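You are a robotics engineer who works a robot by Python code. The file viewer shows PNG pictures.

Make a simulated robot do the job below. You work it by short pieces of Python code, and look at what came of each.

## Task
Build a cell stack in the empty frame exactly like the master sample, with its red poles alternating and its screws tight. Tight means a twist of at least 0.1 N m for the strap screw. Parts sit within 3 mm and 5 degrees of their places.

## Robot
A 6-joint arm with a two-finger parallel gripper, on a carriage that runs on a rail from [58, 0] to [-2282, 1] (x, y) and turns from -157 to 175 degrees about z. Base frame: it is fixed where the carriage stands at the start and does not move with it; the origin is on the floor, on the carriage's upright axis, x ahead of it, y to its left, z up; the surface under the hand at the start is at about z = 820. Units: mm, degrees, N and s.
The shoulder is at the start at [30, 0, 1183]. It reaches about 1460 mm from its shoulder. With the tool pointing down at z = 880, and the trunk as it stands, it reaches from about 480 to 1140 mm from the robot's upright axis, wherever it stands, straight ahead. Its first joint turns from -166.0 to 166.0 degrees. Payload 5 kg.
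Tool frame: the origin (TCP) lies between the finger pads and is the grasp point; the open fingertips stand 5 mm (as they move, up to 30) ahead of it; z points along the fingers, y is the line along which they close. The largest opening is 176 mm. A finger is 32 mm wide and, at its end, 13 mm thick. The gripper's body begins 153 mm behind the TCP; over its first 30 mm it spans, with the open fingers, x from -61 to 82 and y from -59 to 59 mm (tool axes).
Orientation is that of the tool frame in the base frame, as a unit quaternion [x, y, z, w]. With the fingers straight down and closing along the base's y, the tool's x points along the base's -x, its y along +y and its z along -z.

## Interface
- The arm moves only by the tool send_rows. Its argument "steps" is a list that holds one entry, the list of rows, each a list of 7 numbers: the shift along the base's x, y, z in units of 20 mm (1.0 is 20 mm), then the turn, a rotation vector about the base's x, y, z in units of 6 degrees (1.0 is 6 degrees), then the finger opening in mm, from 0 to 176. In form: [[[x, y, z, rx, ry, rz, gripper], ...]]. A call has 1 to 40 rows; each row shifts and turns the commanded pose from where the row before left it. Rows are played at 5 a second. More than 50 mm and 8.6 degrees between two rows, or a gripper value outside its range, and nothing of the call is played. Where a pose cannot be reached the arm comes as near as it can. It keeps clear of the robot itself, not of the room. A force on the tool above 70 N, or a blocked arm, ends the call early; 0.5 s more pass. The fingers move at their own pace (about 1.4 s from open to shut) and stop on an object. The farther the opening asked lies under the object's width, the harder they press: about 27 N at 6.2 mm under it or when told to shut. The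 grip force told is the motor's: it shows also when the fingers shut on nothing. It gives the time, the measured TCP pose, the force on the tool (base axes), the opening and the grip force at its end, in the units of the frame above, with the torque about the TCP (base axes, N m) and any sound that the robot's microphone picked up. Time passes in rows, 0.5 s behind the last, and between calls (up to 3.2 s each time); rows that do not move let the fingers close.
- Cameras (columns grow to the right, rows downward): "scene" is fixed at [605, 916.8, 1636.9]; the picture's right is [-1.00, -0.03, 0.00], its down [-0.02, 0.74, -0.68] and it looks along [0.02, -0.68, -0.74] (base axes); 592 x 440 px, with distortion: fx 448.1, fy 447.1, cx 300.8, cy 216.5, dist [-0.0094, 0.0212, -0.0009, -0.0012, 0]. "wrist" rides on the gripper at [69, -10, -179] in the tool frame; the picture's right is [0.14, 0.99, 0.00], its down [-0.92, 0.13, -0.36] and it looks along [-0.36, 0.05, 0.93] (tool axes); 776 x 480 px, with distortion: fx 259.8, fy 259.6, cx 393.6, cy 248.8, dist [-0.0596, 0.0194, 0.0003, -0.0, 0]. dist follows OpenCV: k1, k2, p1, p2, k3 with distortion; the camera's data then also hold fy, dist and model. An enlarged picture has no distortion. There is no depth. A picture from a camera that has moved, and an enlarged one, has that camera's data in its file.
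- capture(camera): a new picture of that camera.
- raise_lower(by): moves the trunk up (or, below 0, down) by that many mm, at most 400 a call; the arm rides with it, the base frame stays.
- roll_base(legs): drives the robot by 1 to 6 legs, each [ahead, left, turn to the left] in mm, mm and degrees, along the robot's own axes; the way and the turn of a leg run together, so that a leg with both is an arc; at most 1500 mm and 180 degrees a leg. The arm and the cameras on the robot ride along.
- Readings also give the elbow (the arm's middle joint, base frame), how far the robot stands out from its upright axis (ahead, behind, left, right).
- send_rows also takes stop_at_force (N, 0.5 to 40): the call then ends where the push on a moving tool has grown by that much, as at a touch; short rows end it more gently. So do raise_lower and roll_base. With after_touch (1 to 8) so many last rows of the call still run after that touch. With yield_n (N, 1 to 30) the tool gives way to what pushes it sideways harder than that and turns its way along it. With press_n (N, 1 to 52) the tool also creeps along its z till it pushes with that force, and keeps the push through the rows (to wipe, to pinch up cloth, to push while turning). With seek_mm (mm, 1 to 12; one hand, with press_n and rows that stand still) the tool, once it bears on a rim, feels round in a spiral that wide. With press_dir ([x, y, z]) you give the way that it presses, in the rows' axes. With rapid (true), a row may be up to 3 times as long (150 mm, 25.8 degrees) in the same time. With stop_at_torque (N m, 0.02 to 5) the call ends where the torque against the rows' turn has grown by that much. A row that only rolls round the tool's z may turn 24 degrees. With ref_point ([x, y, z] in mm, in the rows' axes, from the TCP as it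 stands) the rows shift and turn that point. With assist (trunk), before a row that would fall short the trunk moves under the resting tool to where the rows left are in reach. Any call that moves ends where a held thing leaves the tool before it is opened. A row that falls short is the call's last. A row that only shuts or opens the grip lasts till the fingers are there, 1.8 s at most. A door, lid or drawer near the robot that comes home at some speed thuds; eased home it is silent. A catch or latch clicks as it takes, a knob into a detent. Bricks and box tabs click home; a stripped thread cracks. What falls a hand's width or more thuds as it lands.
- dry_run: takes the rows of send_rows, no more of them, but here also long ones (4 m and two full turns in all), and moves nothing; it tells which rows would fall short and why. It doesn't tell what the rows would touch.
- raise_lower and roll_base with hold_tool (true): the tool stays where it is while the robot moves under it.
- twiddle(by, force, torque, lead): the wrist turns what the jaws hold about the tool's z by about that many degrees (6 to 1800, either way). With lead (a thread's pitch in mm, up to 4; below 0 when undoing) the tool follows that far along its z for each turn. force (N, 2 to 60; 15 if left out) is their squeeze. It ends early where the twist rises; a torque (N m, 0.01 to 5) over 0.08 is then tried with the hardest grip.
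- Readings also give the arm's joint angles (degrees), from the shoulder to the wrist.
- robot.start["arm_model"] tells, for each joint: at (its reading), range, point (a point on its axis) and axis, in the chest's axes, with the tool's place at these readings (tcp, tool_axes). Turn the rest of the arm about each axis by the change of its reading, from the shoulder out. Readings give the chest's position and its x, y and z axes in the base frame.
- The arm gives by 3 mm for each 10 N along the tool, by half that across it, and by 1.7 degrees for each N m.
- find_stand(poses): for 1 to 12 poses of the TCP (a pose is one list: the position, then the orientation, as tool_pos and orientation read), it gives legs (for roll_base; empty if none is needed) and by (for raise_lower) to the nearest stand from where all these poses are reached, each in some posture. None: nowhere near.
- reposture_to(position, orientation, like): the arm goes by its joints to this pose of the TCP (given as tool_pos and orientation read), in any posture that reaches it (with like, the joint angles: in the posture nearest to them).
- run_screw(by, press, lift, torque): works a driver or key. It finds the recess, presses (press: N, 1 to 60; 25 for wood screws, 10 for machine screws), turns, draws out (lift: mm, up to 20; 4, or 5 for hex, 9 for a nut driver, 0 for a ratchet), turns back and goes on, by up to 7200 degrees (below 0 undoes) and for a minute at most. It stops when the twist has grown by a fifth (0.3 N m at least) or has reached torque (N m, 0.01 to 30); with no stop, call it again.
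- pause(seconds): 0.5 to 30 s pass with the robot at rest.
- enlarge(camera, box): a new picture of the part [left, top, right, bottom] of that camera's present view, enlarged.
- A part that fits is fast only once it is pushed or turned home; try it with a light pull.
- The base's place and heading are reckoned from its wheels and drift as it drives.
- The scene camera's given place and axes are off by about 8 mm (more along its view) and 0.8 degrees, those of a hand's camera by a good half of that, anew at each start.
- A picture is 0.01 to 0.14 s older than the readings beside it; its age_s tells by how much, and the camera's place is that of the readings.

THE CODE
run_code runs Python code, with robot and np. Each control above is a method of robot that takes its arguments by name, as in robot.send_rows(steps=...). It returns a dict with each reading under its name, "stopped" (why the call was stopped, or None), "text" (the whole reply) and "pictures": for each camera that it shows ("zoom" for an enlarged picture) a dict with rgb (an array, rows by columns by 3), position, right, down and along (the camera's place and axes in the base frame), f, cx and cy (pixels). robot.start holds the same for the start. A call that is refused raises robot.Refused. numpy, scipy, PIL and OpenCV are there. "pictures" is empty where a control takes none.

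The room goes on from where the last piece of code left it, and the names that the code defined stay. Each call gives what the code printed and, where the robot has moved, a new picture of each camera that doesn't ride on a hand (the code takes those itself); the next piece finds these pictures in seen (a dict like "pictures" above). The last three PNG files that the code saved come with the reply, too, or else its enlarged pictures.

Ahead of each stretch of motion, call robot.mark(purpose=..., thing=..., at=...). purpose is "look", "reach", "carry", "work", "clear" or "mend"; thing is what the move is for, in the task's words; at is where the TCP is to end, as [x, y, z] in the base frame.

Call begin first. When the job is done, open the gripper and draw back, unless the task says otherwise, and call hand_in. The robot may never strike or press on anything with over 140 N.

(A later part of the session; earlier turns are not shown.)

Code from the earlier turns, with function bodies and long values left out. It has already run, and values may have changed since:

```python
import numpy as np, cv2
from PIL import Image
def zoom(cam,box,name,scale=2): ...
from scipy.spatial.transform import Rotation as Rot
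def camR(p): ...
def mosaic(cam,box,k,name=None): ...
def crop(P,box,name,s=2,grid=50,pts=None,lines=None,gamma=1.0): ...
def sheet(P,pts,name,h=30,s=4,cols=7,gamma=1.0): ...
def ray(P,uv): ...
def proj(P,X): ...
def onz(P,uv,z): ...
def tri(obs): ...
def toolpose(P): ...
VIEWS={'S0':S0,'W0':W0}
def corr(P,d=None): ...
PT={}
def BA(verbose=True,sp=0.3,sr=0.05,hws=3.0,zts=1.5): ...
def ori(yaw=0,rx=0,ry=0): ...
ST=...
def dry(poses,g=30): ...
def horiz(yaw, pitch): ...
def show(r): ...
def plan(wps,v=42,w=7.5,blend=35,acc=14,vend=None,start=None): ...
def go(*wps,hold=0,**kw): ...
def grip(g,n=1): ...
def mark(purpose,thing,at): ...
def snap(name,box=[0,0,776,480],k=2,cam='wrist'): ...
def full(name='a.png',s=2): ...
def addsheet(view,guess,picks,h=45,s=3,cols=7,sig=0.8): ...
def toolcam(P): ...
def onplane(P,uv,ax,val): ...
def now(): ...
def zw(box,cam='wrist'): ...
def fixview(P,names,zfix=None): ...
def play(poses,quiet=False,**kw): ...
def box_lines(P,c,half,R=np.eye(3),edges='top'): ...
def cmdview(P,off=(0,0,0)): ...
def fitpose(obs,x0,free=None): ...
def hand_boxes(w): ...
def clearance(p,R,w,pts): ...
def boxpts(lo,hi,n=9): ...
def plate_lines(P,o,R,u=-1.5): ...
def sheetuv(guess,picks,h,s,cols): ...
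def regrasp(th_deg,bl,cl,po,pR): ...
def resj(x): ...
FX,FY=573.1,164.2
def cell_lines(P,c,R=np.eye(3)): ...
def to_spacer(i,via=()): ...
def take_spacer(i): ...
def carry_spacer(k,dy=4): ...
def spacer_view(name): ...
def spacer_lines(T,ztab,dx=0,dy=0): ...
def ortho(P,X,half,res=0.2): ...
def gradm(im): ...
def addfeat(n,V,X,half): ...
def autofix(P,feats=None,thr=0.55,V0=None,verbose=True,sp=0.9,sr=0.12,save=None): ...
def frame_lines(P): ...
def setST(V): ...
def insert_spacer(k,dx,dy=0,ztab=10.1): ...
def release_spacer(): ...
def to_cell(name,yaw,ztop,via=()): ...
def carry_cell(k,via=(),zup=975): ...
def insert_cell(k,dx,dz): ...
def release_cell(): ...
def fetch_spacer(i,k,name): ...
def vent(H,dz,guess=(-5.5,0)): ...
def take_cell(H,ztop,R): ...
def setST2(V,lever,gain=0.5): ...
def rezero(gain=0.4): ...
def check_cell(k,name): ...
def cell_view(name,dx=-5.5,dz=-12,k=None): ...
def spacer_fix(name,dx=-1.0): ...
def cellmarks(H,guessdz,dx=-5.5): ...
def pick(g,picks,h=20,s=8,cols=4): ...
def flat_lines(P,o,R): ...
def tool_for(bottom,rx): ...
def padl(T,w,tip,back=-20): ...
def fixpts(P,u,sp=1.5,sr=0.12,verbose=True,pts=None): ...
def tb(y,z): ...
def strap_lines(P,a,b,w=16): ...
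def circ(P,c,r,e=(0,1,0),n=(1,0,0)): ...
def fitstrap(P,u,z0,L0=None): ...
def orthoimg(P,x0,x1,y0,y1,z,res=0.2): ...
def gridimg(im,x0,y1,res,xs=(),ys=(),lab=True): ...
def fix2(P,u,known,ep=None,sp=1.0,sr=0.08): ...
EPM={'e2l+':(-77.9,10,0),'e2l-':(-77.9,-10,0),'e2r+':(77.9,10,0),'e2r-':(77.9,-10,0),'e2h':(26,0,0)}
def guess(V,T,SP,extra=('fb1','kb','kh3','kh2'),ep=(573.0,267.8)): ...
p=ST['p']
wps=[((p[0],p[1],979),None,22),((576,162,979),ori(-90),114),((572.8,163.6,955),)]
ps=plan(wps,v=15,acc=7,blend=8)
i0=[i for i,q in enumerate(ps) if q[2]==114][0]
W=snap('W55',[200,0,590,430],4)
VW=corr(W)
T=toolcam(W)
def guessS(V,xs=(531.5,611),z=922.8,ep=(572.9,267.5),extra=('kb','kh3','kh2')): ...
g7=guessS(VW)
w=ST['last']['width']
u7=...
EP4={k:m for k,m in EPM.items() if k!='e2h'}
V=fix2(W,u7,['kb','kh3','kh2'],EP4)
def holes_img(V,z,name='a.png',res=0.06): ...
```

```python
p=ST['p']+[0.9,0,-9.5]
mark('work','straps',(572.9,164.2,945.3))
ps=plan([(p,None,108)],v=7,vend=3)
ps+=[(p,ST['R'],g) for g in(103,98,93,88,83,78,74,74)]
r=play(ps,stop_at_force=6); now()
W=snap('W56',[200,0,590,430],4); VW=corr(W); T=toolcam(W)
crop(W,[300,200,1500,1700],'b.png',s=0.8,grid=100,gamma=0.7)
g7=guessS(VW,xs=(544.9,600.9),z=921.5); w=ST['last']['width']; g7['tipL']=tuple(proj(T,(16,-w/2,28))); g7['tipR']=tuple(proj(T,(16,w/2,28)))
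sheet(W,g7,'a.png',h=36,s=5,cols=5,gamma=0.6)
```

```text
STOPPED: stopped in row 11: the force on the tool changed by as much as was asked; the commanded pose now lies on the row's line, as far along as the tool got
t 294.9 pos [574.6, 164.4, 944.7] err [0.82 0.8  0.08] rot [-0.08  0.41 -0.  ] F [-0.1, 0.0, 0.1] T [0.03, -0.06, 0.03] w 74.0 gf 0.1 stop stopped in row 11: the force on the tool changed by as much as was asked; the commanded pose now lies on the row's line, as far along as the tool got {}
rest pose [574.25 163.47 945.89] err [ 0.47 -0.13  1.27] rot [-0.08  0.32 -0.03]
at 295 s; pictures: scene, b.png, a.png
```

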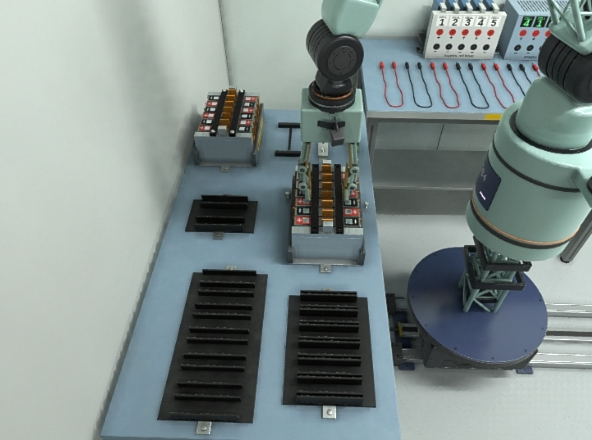

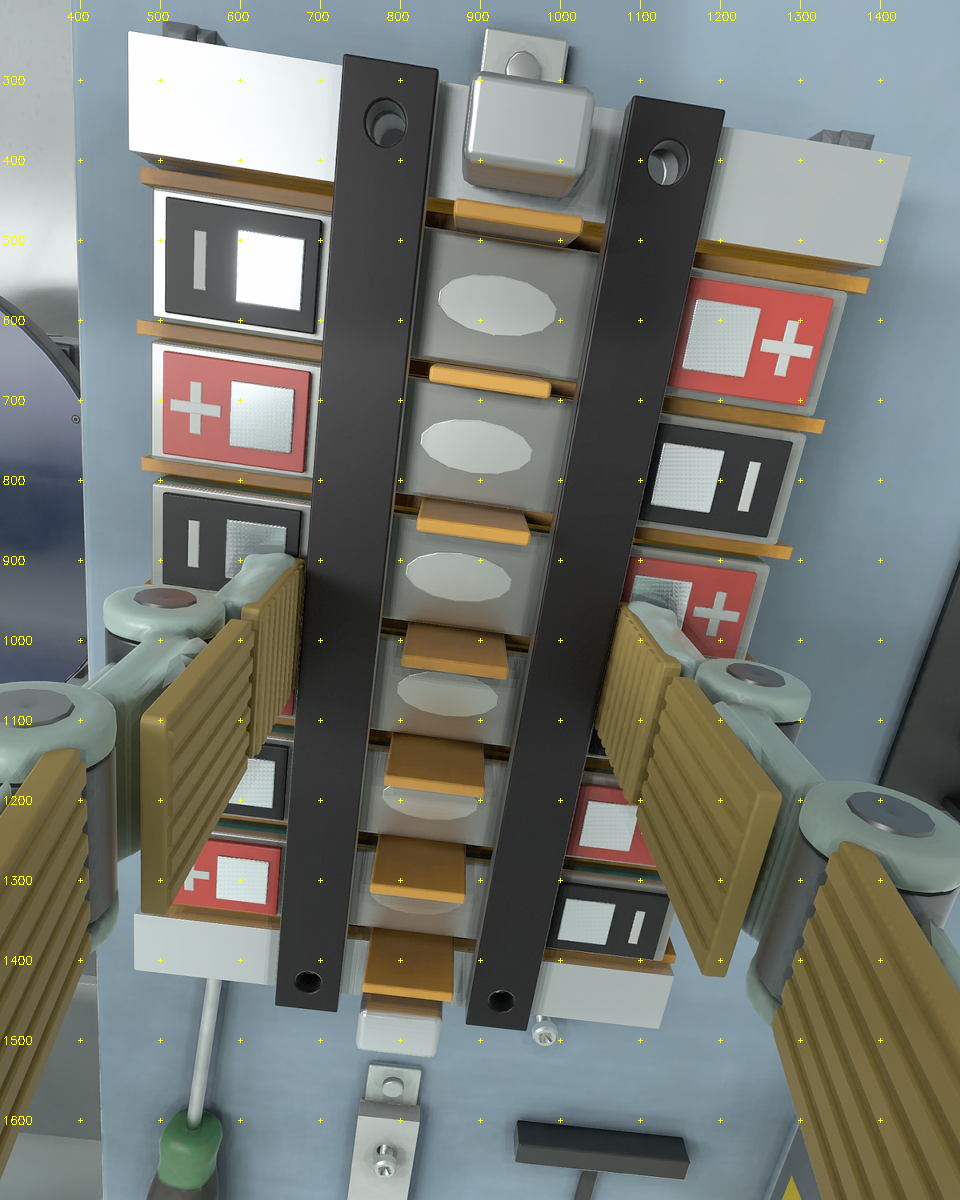

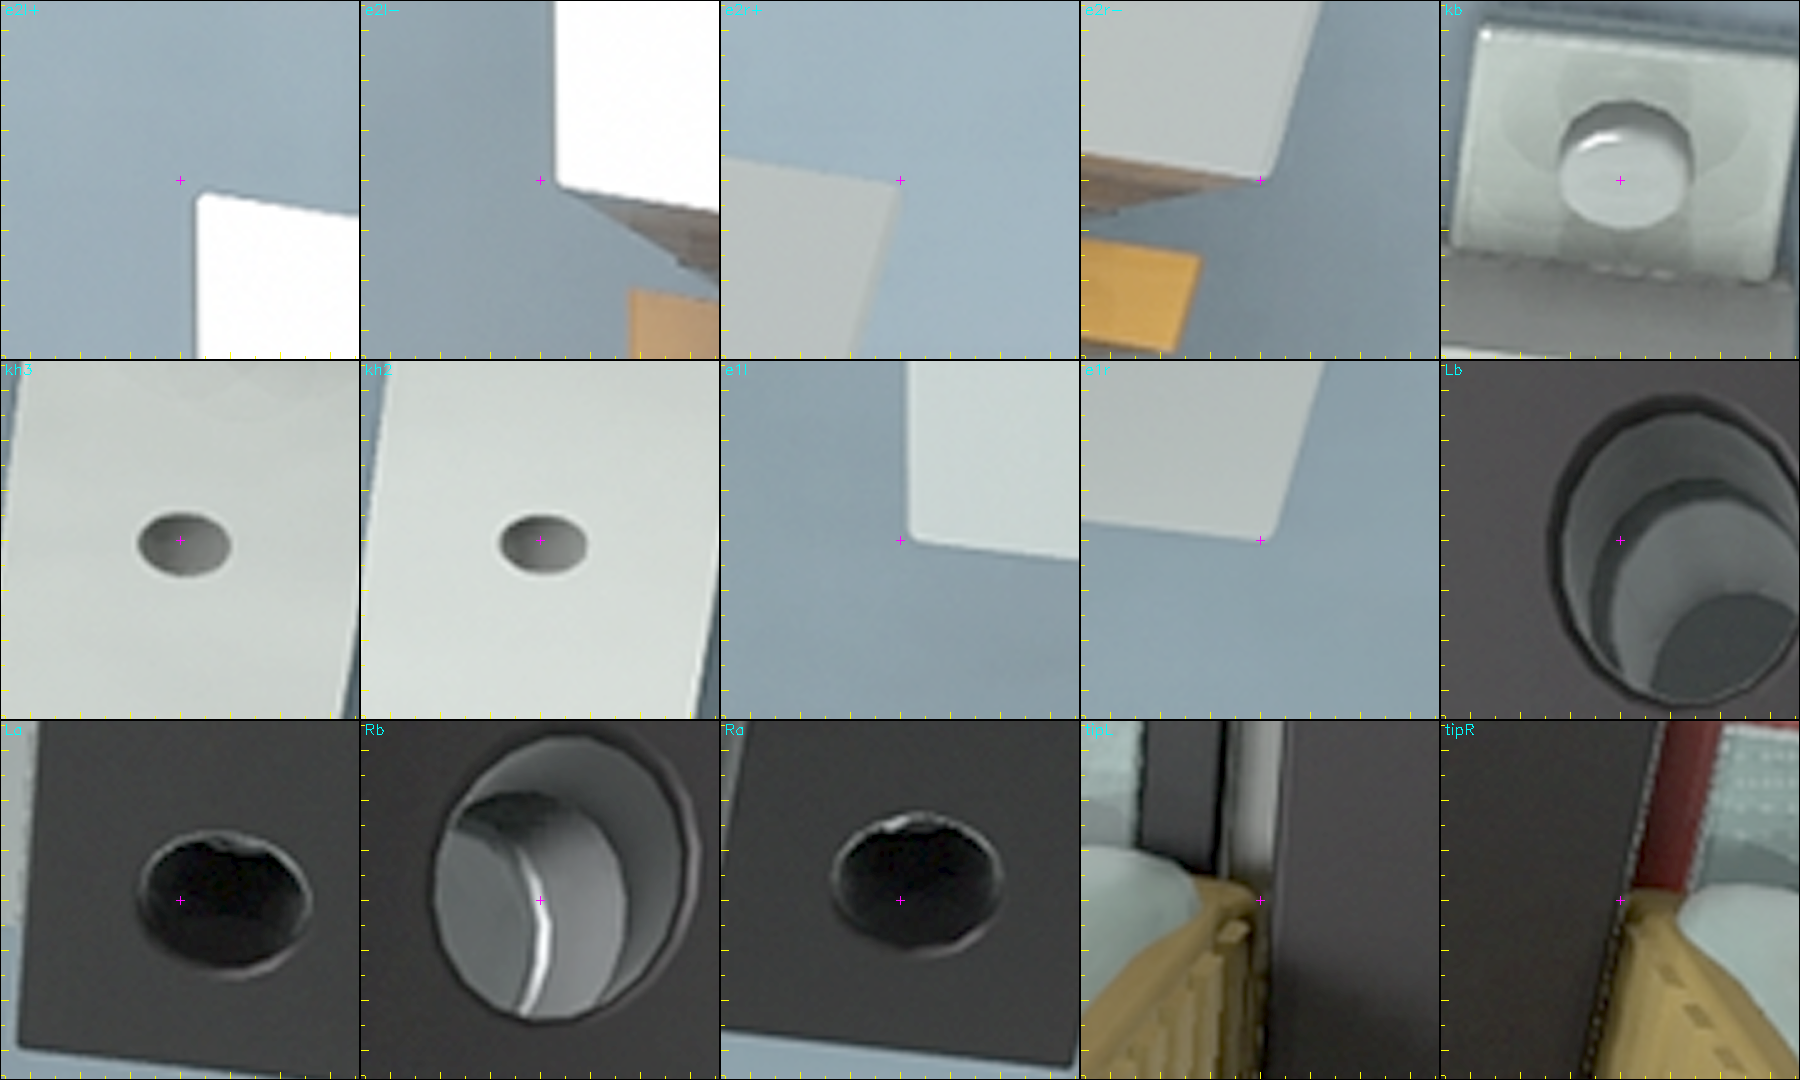

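```python
u7=pick(g7,{'e2l+':(196,191),'e2l-':(555,184),'e2r+':(903,186),'e2r-':(1270,182),'kb':(1626,179),'kh3':(185,545),'kh2':(543,545),'e1l':(908,539),'e1r':(1273,543),'Lb':(1686,554),'La':(224,904),'Rb':(565,874),'Ra':(917,884)},h=36,s=5,cols=5)
V=fix2(W,u7,['kb','kh3','kh2'],EP4)
for k in('e1l','e1r'): print(k,onz(V,u7[k],913.5))
for z in (921.5,922):
    for k in('La','Lb','Ra','Rb'): print(k,onz(V,u7[k],z))
holes_img(V,921.5)
```

```text
res [-0.2  0.6 -0.1 -0.4  0.3 -0.2  0.  -0.4  0.   0.5  0.6 -0.3 -0.7  0.2] ep [572.91 267.32   0.02]
true [573.9  163.3  946.07] err [ 0.12 -0.3   1.44] rot [-0.01  0.33 -0.03]
e1l [495.    49.95 913.5 ]
e1r [651.11  49.75 913.5 ]
La [546.51  59.87 921.5 ]
Lb [546.53 267.33 921.5 ]
Ra [601.17  60.84 921.5 ]
Rb [601.2 268.2 921.5]
La [546.56  60.33 922.  ]
Lb [546.59 267.23 922.  ]
Ra [601.08  61.3  922.  ]
Rb [601.11 268.1  922.  ]
at 295 s; pictures: a.png
```

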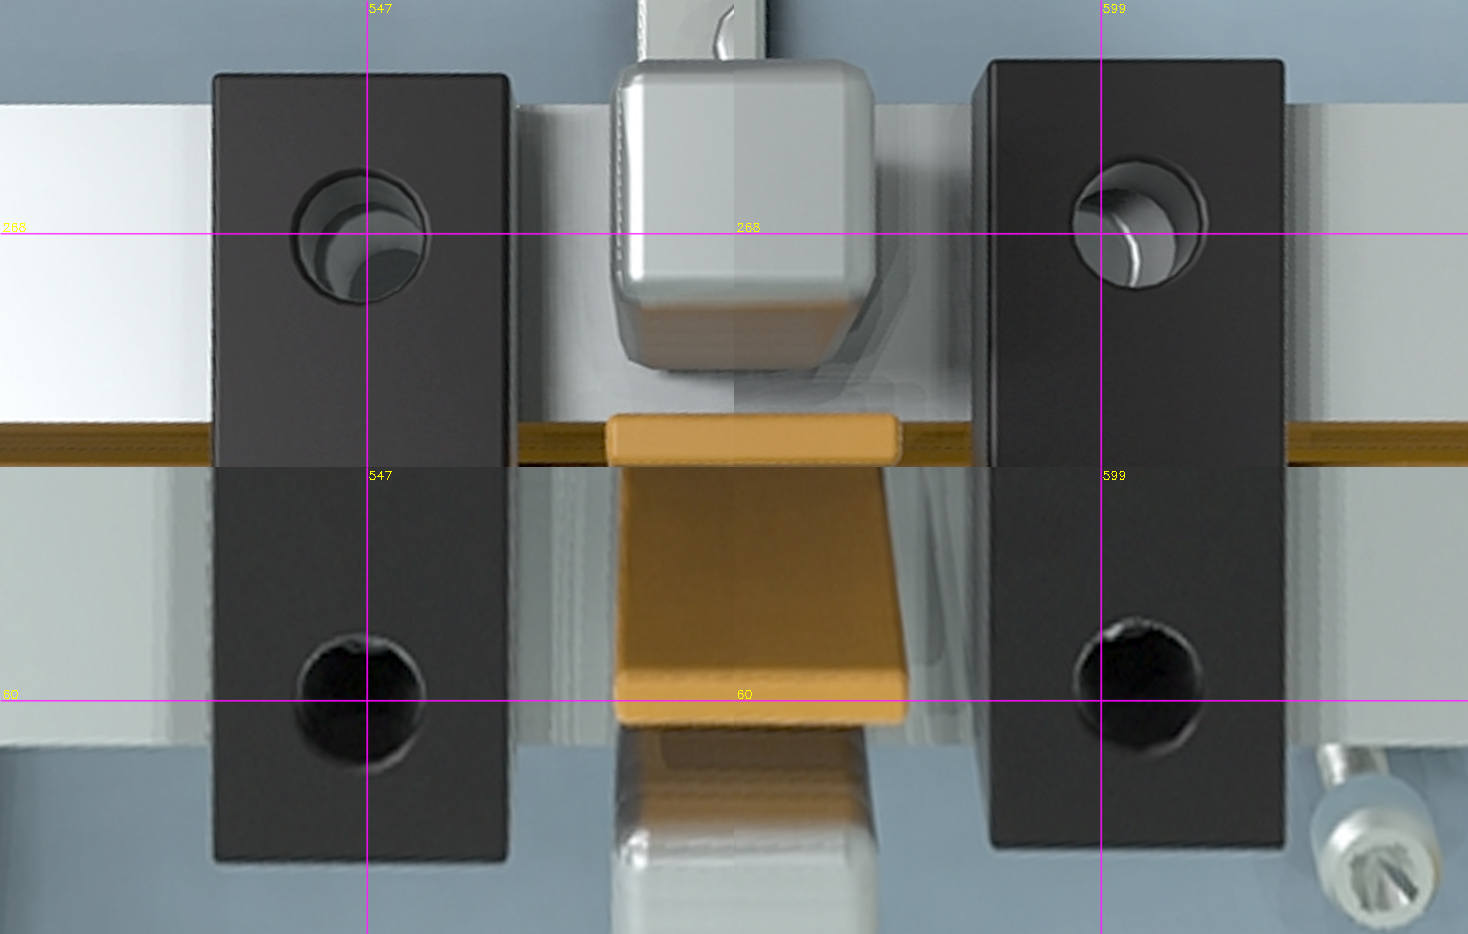

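```python
p=ST['p']; d=np.array([-2.15,-0.85,0.2])
mark('work','strap',V['tool']+d)
r=play([(p+d*f,ST['R'],74) for f in(0.33,0.67,1,1)]); now()
W=snap('W57',[200,0,590,430],4); VW=corr(W); T=toolcam(W)
Vg=dict(V); Vg['position']=V['position']+[-2.8,-1,0]; Vg['cx'],Vg['cy']=W['cx'],W['cy']
g7=guessS(Vg,xs=(546.5,599),z=921.5,ep=(572.9,267.3)); sheet(W,g7,'a.png',h=36,s=5,cols=5,gamma=0.6)
```

```text
t 295.9 pos [571.4, 163.2, 943.4] err [-0.23  0.45 -1.42] rot [ 0.08  0.08 -0.  ] F [1.4, 0.4, 2.2] T [0.07, -0.17, 0.01] w 74.3 gf 0.5 stop None {}
rest pose [572.14 162.93 946.2 ] err [0.5  0.18 1.38] rot [ 0.03  0.02 -0.01]
at 296 s; pictures: scene, a.png
```

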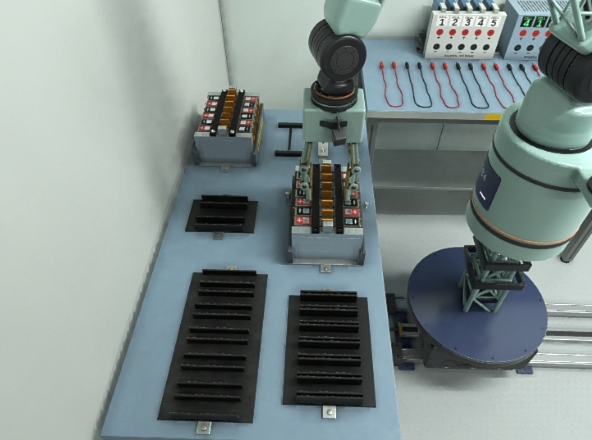

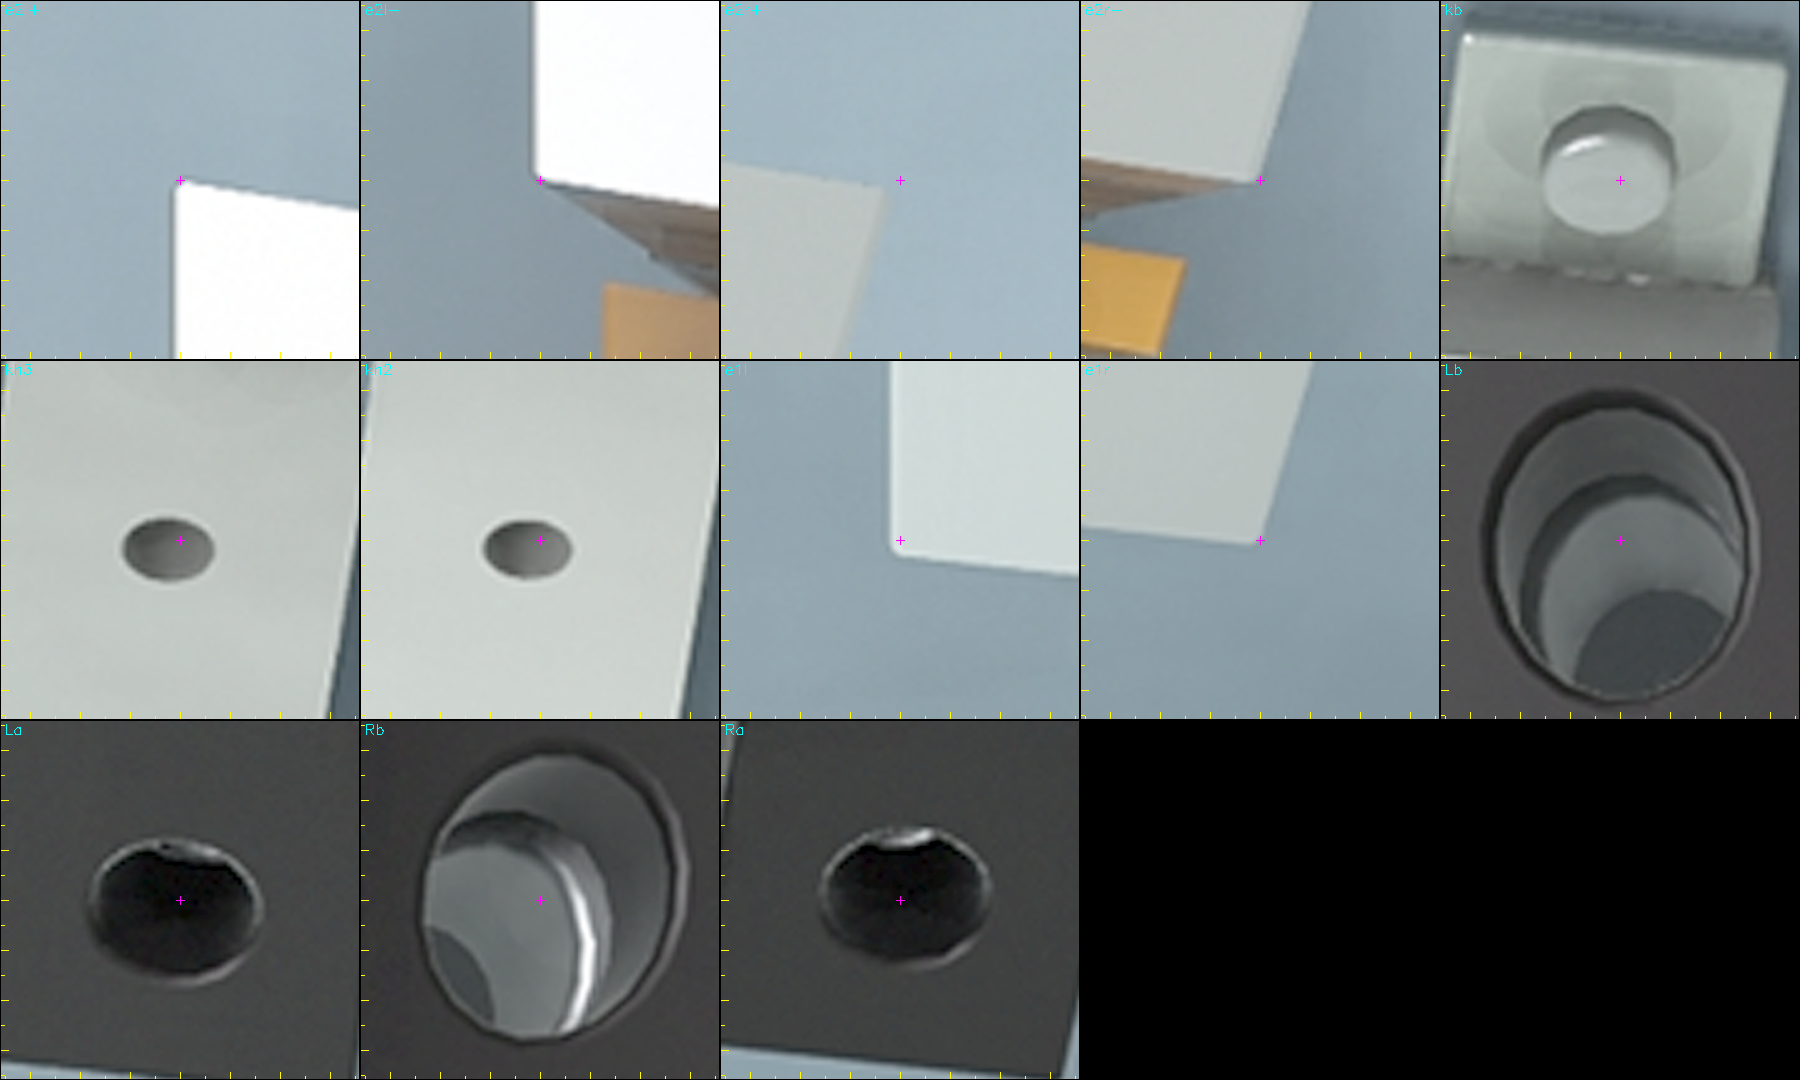

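```python
u7=pick(g7,{'e2l+':(174,178),'e2l-':(534,178),'e2r+':(891,190),'e2r-':(1256,186),'kb':(1608,184),'kh3':(169,550),'kh2':(528,550),'e1l':(891,553),'e1r':(1259,546),'Lb':(1620,549),'La':(174,912),'Rb':(554,892),'Ra':(905,898)},h=36,s=5,cols=5)
V=fix2(W,u7,['kb','kh3','kh2'],EP4)
for k in('e1l','e1r'): print(k,onz(V,u7[k],913.5))
for k in('La','Lb','Ra','Rb'): print(k,onz(V,u7[k],921.5))
holes_img(V,921.5)
print(ST['last']['text'])
```

```text
res [-0.1  0.6 -0.1 -0.3  0.1 -0.2  0.1 -0.2 -0.   0.2  0.4 -0.2 -0.5  0.2] ep [573.29 267.32  -0.04]
true [571.32 162.41 945.84] err [-0.32 -0.34  1.01] rot [ 0.06  0.02 -0.03]
e1l [495.24  50.04 913.5 ]
e1r [651.25  49.72 913.5 ]
La [546.67  59.86 921.5 ]
Lb [546.9  267.36 921.5 ]
Ra [599.51  60.47 921.5 ]
Rb [599.73 267.91 921.5 ]
clock: 295.9
tool_pos: [571.4, 163.2, 943.4]
orientation: [0.707, 0.707, 0.0, -0.001]
force: [1.4, 0.4, 2.2]
torque: [0.07, -0.17, 0.01]
width: 74.3
gripper_force: 0.5
joint angles: [-16.8, 31.7, 0.0, 130.6, 0.1, 17.7, 106.7]
elbow: [395.1, 109.2, 1712.8]
joints allow a turn about the tool's z of: [60.0, -280.0]
trunk travel left (down, up): [-150.0, 200.0]
robot x, y, heading: [2.1, -0.9, -0.1]
stands out: [638.0, 2512.0, 341.0, 247.0]
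chest position: [-0.4, 0.8, 1183.5]
chest axes: [[1.0, 0.0, 0.0001], [0.0, 1.0, 0.0001], [-0.0001, -0.0001, 1.0]]
at 296 s; pictures: a.png
```

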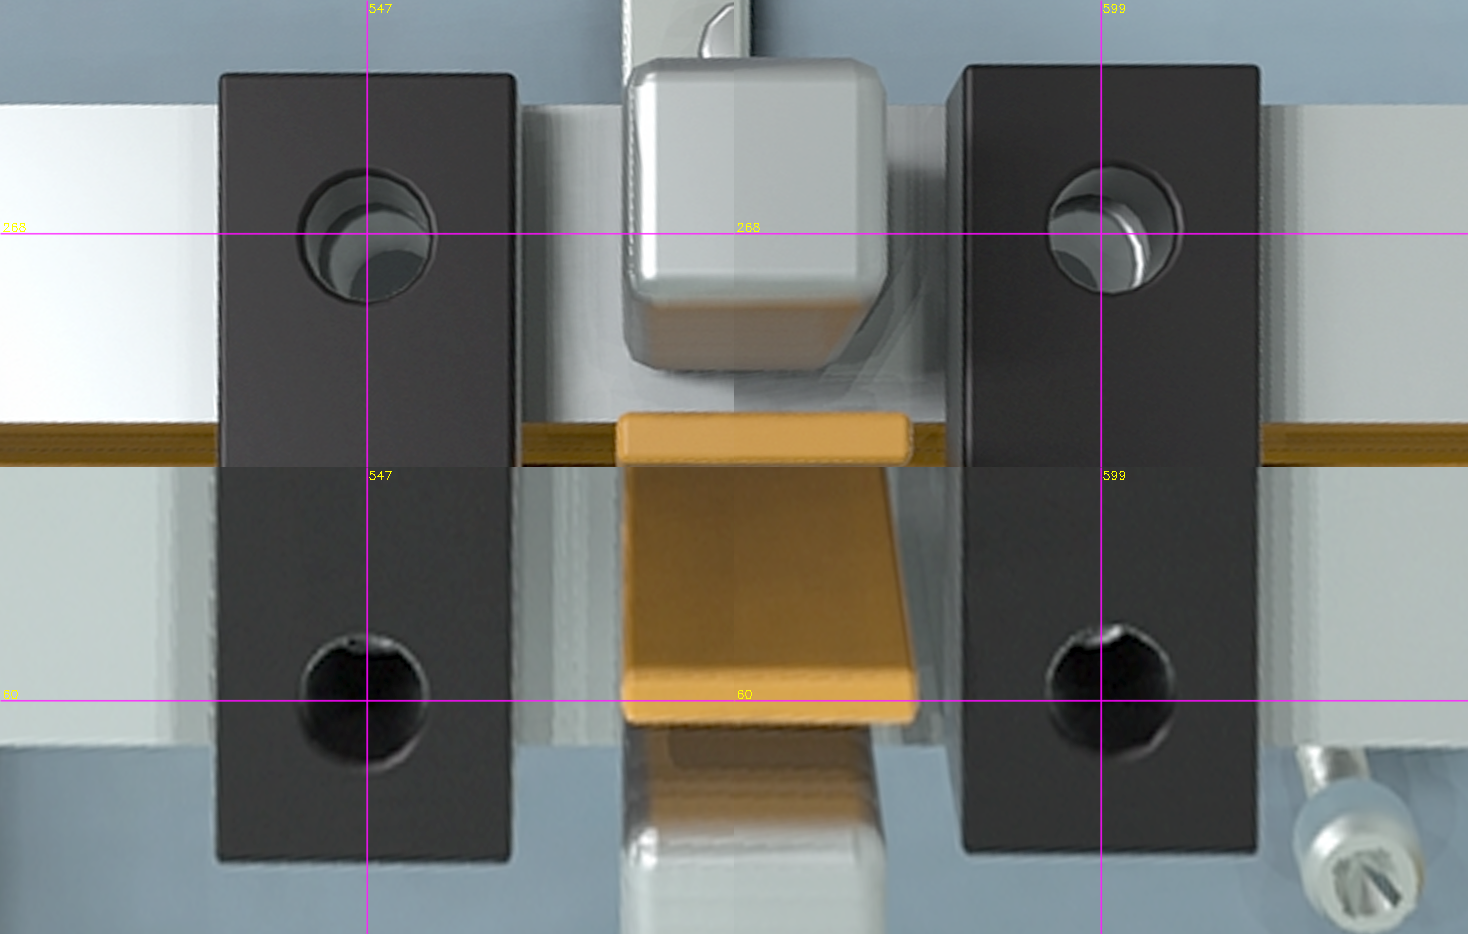

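```python
HOLE={'La':np.array([547.0,59.95]),'Lb':np.array([546.9,267.45]),'Ra':np.array([599.0,59.95]),'Rb':np.array([598.9,267.45])}
R0_=ori(0)
print(dry([((571,162,985),ori(-90)),((461,102,985),R0_),((461,102,863),R0_),((461,102,985),R0_),((540,267,985),R0_),((540,267,950),R0_),((681,72,985),R0_),((681,72,863),R0_)],16))
print(dry([((571,162,985),ori(-90)),((571,-115,985),R0_),((571,-115,864),R0_),((540,60,985),R0_),((540,60,950),R0_)],16))
z=zw([440,330,480,360]); Image.fromarray(z['rgb']).save('a.png')
for n in ['W1','W2']:
    P=VIEWS[n]; print(n,P['rgb'].shape,P['tcp'],P['w'],P['f'])
P=VIEWS['W2']; T2=toolcam(P); u0=proj(T2,(0,0,30)); crop(P,[u0[0]-120,u0[1]-120,u0[0]+120,u0[1]+120],'b.png',s=4,grid=20);
```

```text
every row is in reach
every row is in reach
W1 (2024, 2220, 3) [ 588.5  130.2 1017.5] 24.0 1039.2
W2 (1450, 1755, 3) [593.4 133.1 900.9] 20.2 1039.2
at 296 s; pictures: scene, a.png, b.png
```

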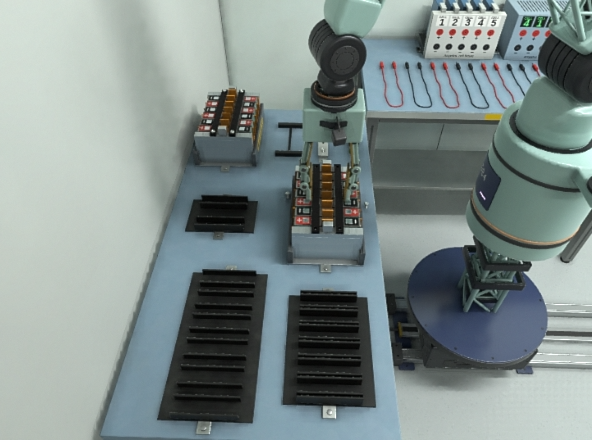

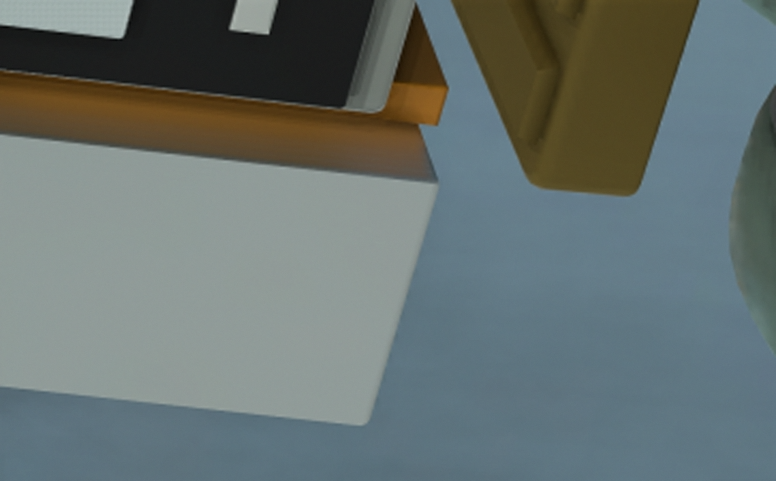

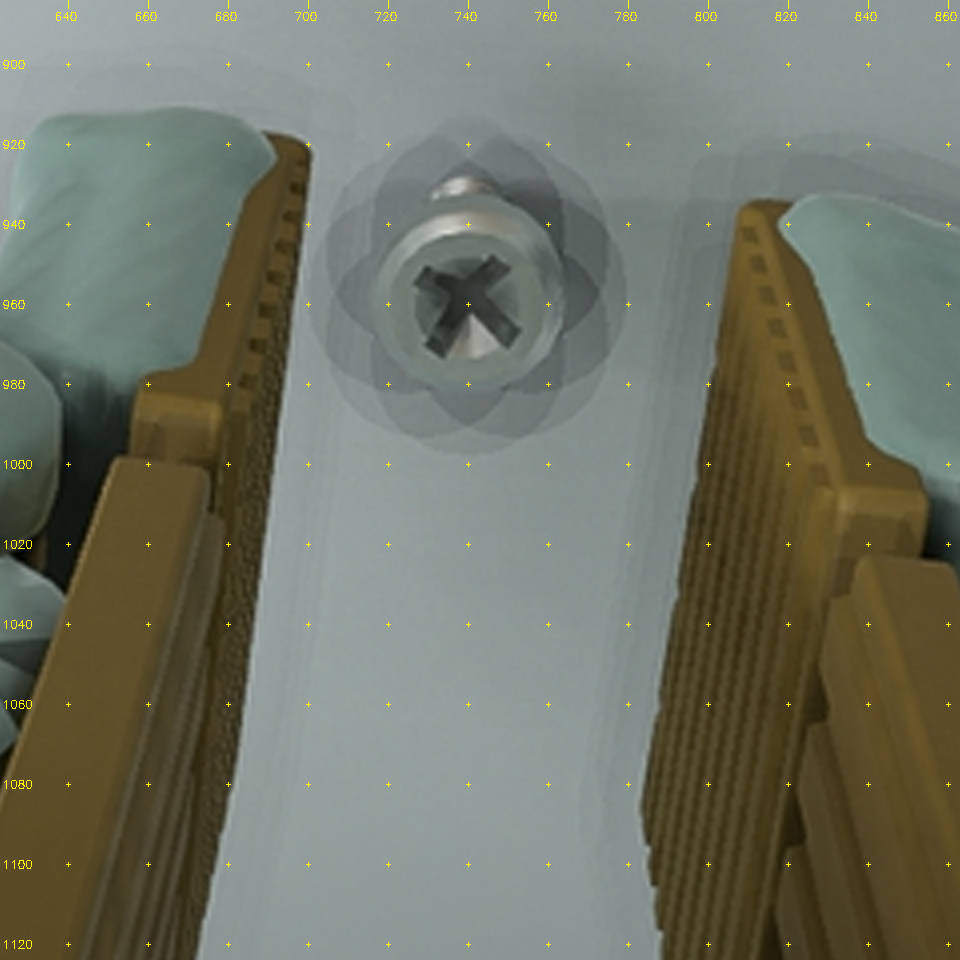

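```python
mark('clear','straps',ST['p']+[0,0,35]); grip(82,1)
ST['p']=V['tool']+[0,0,-0.5]; p=ST['p']
def to_screw(name,off,via):
    s=PT[name]; pg=np.array([s[0]+off,s[1],s[2]+25.0])
    mark('reach','screw',pg)
    ps=plan(list(via)+[((pg[0],pg[1],985),ori(0),17),(pg+[0,0,16],)],blend=22)
    play(ps+[ps[-1]]); now(); return pg
def screw_view(name,X,box=[340,200,440,310]):
    W=snap(name,box,6); VC=cmdview(W); u0=proj(VC,X)
    crop(W,[u0[0]-150,u0[1]-150,u0[0]+150,u0[1]+150],'a.png',s=3,grid=20,lines=circ(VC,X,5.15)+circ(VC,X-[0,0,4],5.15)+circ(VC,X-[0,0,18.6],2.5),gamma=0.8); return W,VC,u0
pg=to_screw('sc4',-8,[((p[0],p[1],985),None,82),((530,140,987),ori(-60),17)])
W,VC,u0=screw_view('W58',PT['sc4']); print(u0)
```

```text
t 296.4 pos [571.3, 163.1, 943.2] err [-0.33  0.35 -1.62] rot [ 0.08  0.08 -0.  ] F [0.2, 0.0, 0.6] T [-0.02, 0.01, -0.01] w 82.5 gf 0.1 stop None {}
t 300.7 pos [461.0, 102.0, 877.3] err [ 0.79 -0.01 -1.51] rot [ 0.   -0.11  0.11] F [0.4, -0.4, -0.1] T [0.02, -0.05, 0.02] w 17.3 gf 0.1 stop None {}
rest pose [462.18 102.44 879.22] err [1.96 0.44 0.41] rot [ 0.07 -0.14  0.03]
[475.91 350.26]
at 301 s; pictures: scene, a.png
```

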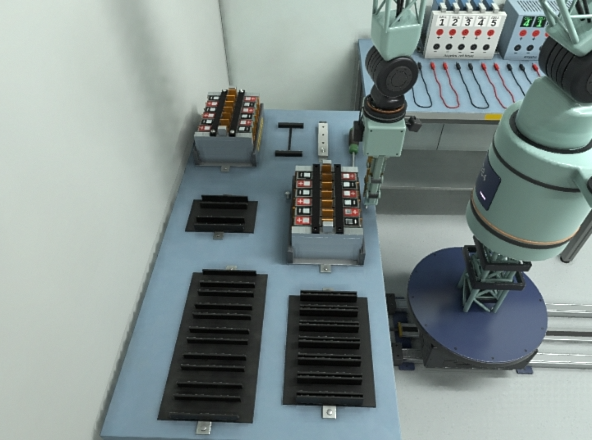

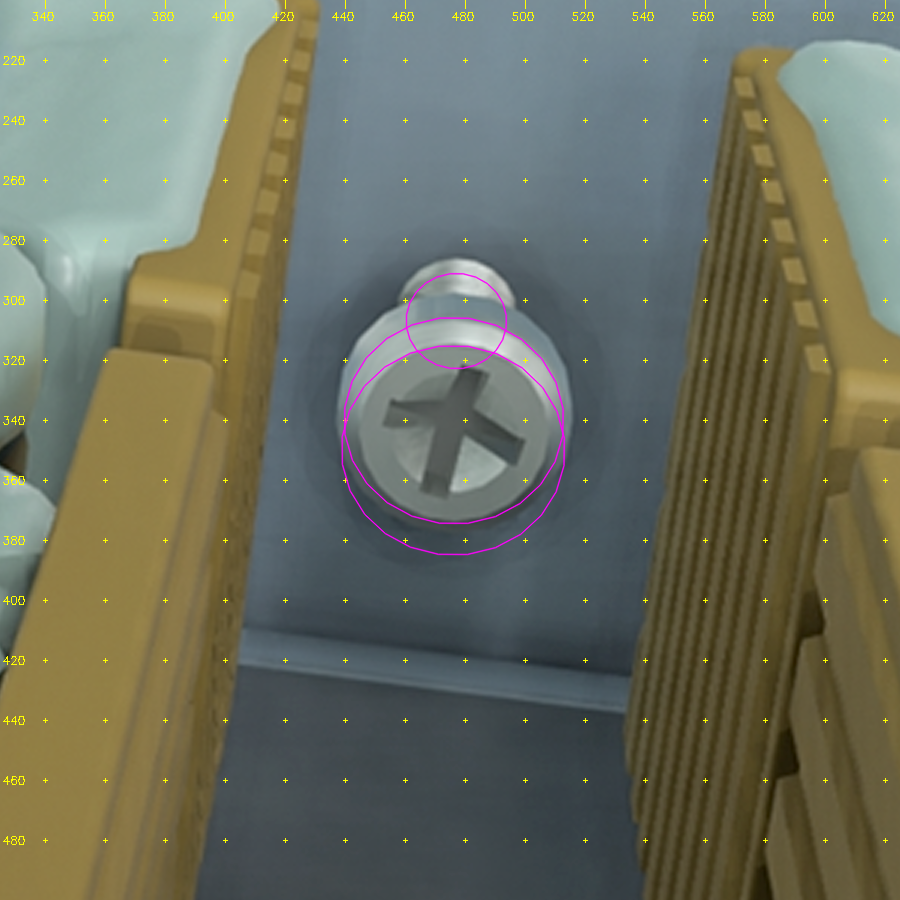

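```python
def take_screw(pg,d=(0,0,0)):
    go((pg+np.array(d),None,16),v=10,vend=4); grip(3,2); now()
def carry_screw(h,off,z=969.5,zup=990):
    tgt=np.r_[HOLE[h]+[off,0],z]; mark('carry','screw',np.r_[tgt[:2],953]); p=ST['p']
    ps=plan([((p[0],p[1],zup),),((tgt[0],tgt[1],zup),),(tgt,)],v=34,acc=8,blend=14,vend=6)
    r=play(ps+[ps[-1]]*2); now(); return r
take_screw(pg,(-0.5,0,-0.2))
W=snap('W59',[340,200,440,310],6)
carry_screw('Lb',-7.5,zup=980)
W=snap('W60',[250,60,540,400],5); VW=corr(W); T=toolcam(W)
crop(W,[0,0,W['rgb'].shape[1],W['rgb'].shape[0]],'b.png',s=0.7,grid=100,gamma=0.7)
u0=proj(T,(-7.5,0,32)); crop(W,[u0[0]-130,u0[1]-130,u0[0]+130,u0[1]+130],'a.png',s=4,grid=20,gamma=0.6,lines=circ(VW,np.r_[HOLE['Lb'],921.5],3.7));
```

```text
t 301.8 pos [461.1, 104.7, 860.8] err [ 1.39  2.69 -1.81] rot [ 0.   -0.11  0.11] F [-0.1, 0.2, 0.5] T [-0.03, -0.01, 0.01] w 15.9 gf 0.0 stop None {}
t 302.6 pos [461.2, 104.7, 860.7] err [ 1.49  2.69 -1.91] rot [ 0.   -0.11  0.11] F [-0.7, 0.2, 0.0] T [0.0, 0.01, 0.01] w 10.3 gf 26.9 stop None {}
rest pose [460.46 103.46 863.55] err [0.75 1.46 0.95] rot [-0.03 -0.1   0.04]
t 306.0 pos [540.6, 268.8, 968.8] err [ 1.2   1.35 -0.7 ] rot [ 0.11 -0.11  0.11] F [0.6, 0.2, -0.3] T [-0.01, 0.0, 0.0] w 10.3 gf 26.8 stop None {}
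rest pose [541.49 269.23 970.99] err [2.09 1.78 1.49] rot [ 0.11 -0.11  0.07]
at 306 s; pictures: scene, b.png, a.png
```

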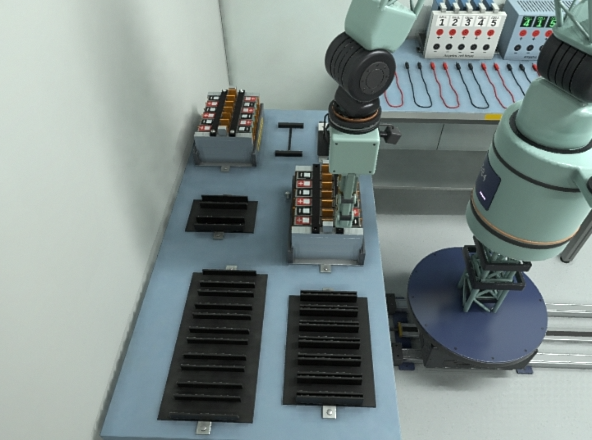

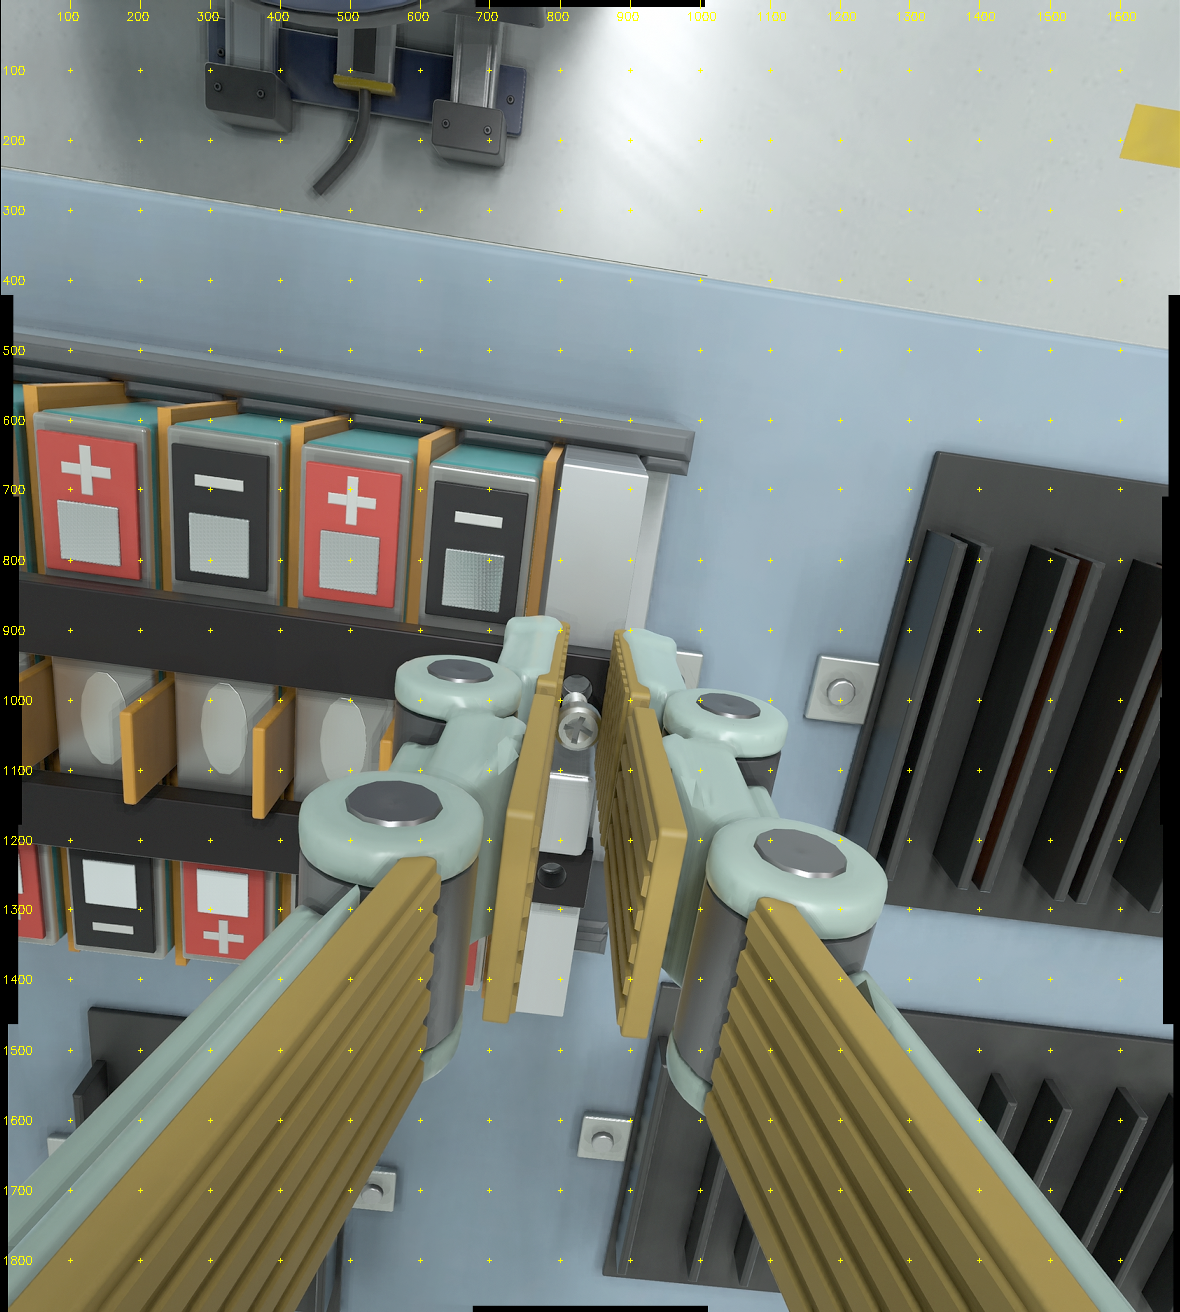

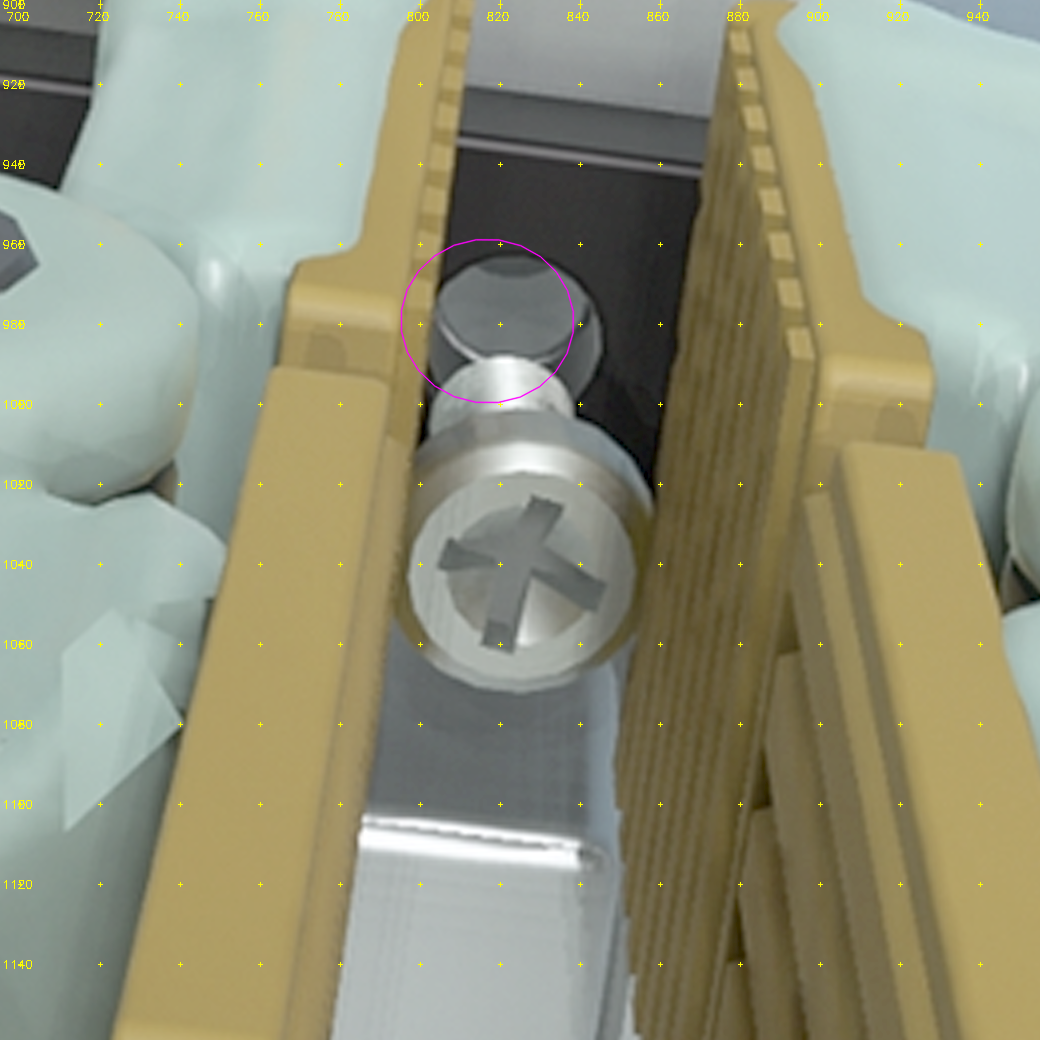

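```python
for k,m in EPM.items(): PT[k]=np.array([572.9,267.45,913.5])+m
for k,(sx_,sy_) in {'e1l-':(-1,-1),'e1l+':(-1,1),'e1r-':(1,-1),'e1r+':(1,1)}.items(): PT[k]=np.array([573.0+sx_*77.9,59.95+sy_*10,913.5])
g8={k:tuple(proj(VW,PT[k])) for k in('e2l+','e2l-','e2r+','sb','tb0')}
g8['hole']=tuple(proj(VW,np.r_[HOLE['Lb'],921.5])); g8['head']=tuple(proj(T,(-7,0,25.3))); g8['hR']=tuple(proj(VW,np.r_[HOLE['Rb'],921.5]))
sheet(W,g8,'a.png',h=40,s=5,cols=4,gamma=0.6)
```

```text
at 306 s; pictures: a.png
```

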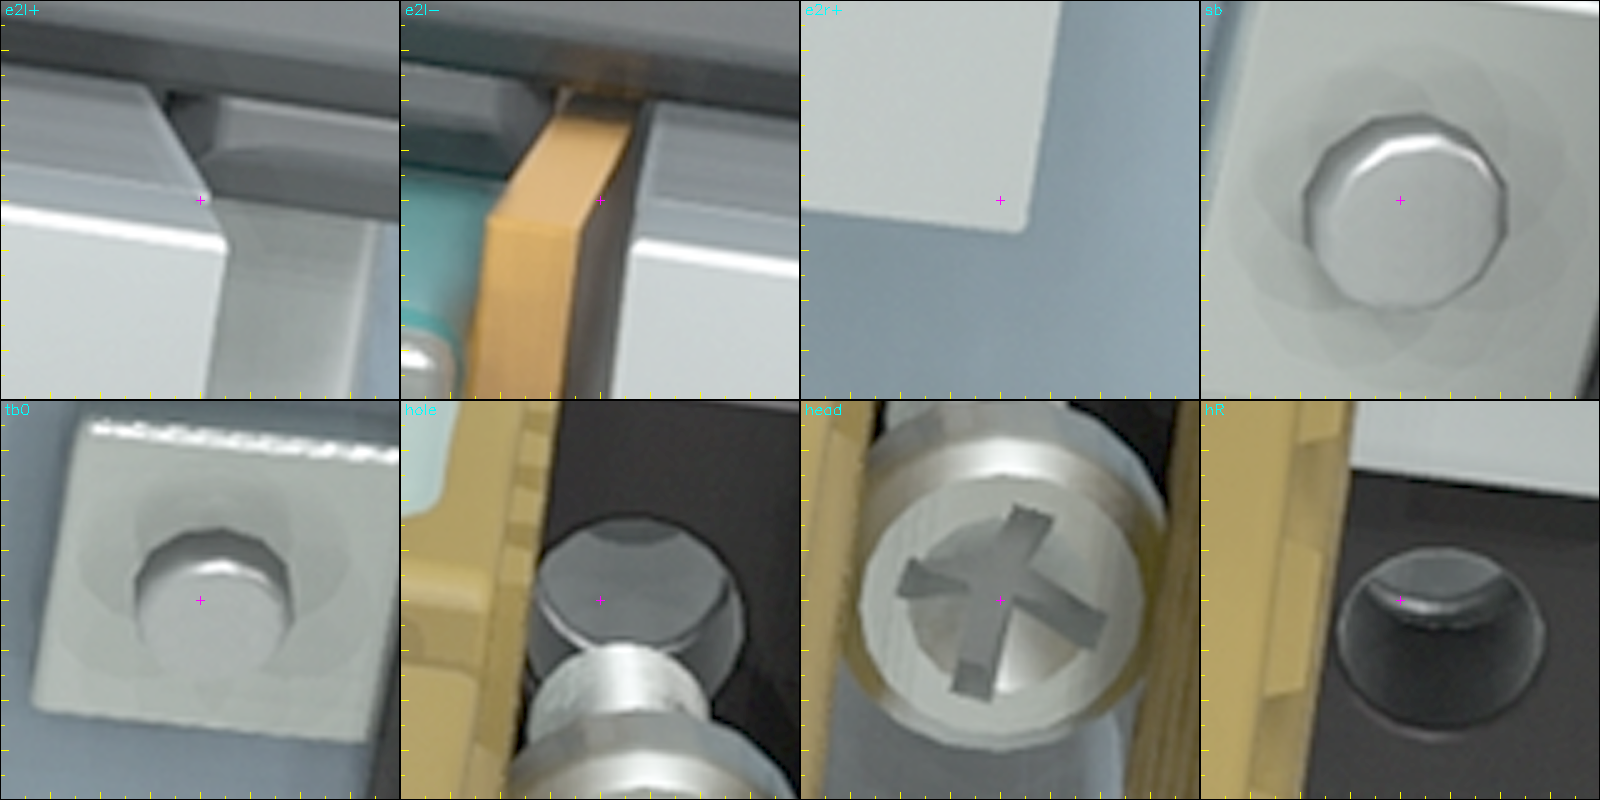

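```python
u8=pick(g8,{'e2l+':(230,243),'e2l-':(632,243),'e2r+':(1025,235),'sb':(1403,222),'tb0':(213,625),'hole':(634,621),'head':(1001,605),'hR':(1441,644)},h=40,s=5,cols=4)
V=fixpts(W,{k:u8[k] for k in('e2l+','e2l-','e2r+','sb','tb0')},sp=1.2,sr=0.08)
print('strap holes',onz(V,u8['hole'],921.5),onz(V,u8['hR'],921.5))
hd=onplane(T,u8['head'],2,25.3); print('head in tool',hd)
Rt=Rot.from_matrix(V['toolR']); tipw=V['tool']+Rt.apply(hd+[0,0,18.6]); print('tip',tipw)
u0=proj(T,(-7.5,0,32)); crop(W,[u0[0]-80,u0[1]-80,u0[0]+80,u0[1]+80],'a.png',s=6,grid=0,gamma=0.6,lines=circ(V,np.r_[HOLE['Lb'],913.5],3.3)+circ(T,hd+[0,0,18.0],2.9)+circ(T,hd+[0,0,4.6],5.45)+circ(T,hd,4.1));
```

```text
res [-0.2 -0.1 -0.4  0.  -0.2 -0.4  1.8  0.9 -0.1 -0.4]
true [540.38 267.92 970.65] err [0.98 0.47 1.15] rot [ 0.27 -0.05  0.06]
strap holes [546.21 267.52 921.5 ] [599.15 268.   921.5 ]
head in tool [-7.16  0.05 25.3 ]
tip [547.57 268.19 926.76]
at 306 s; pictures: a.png
```

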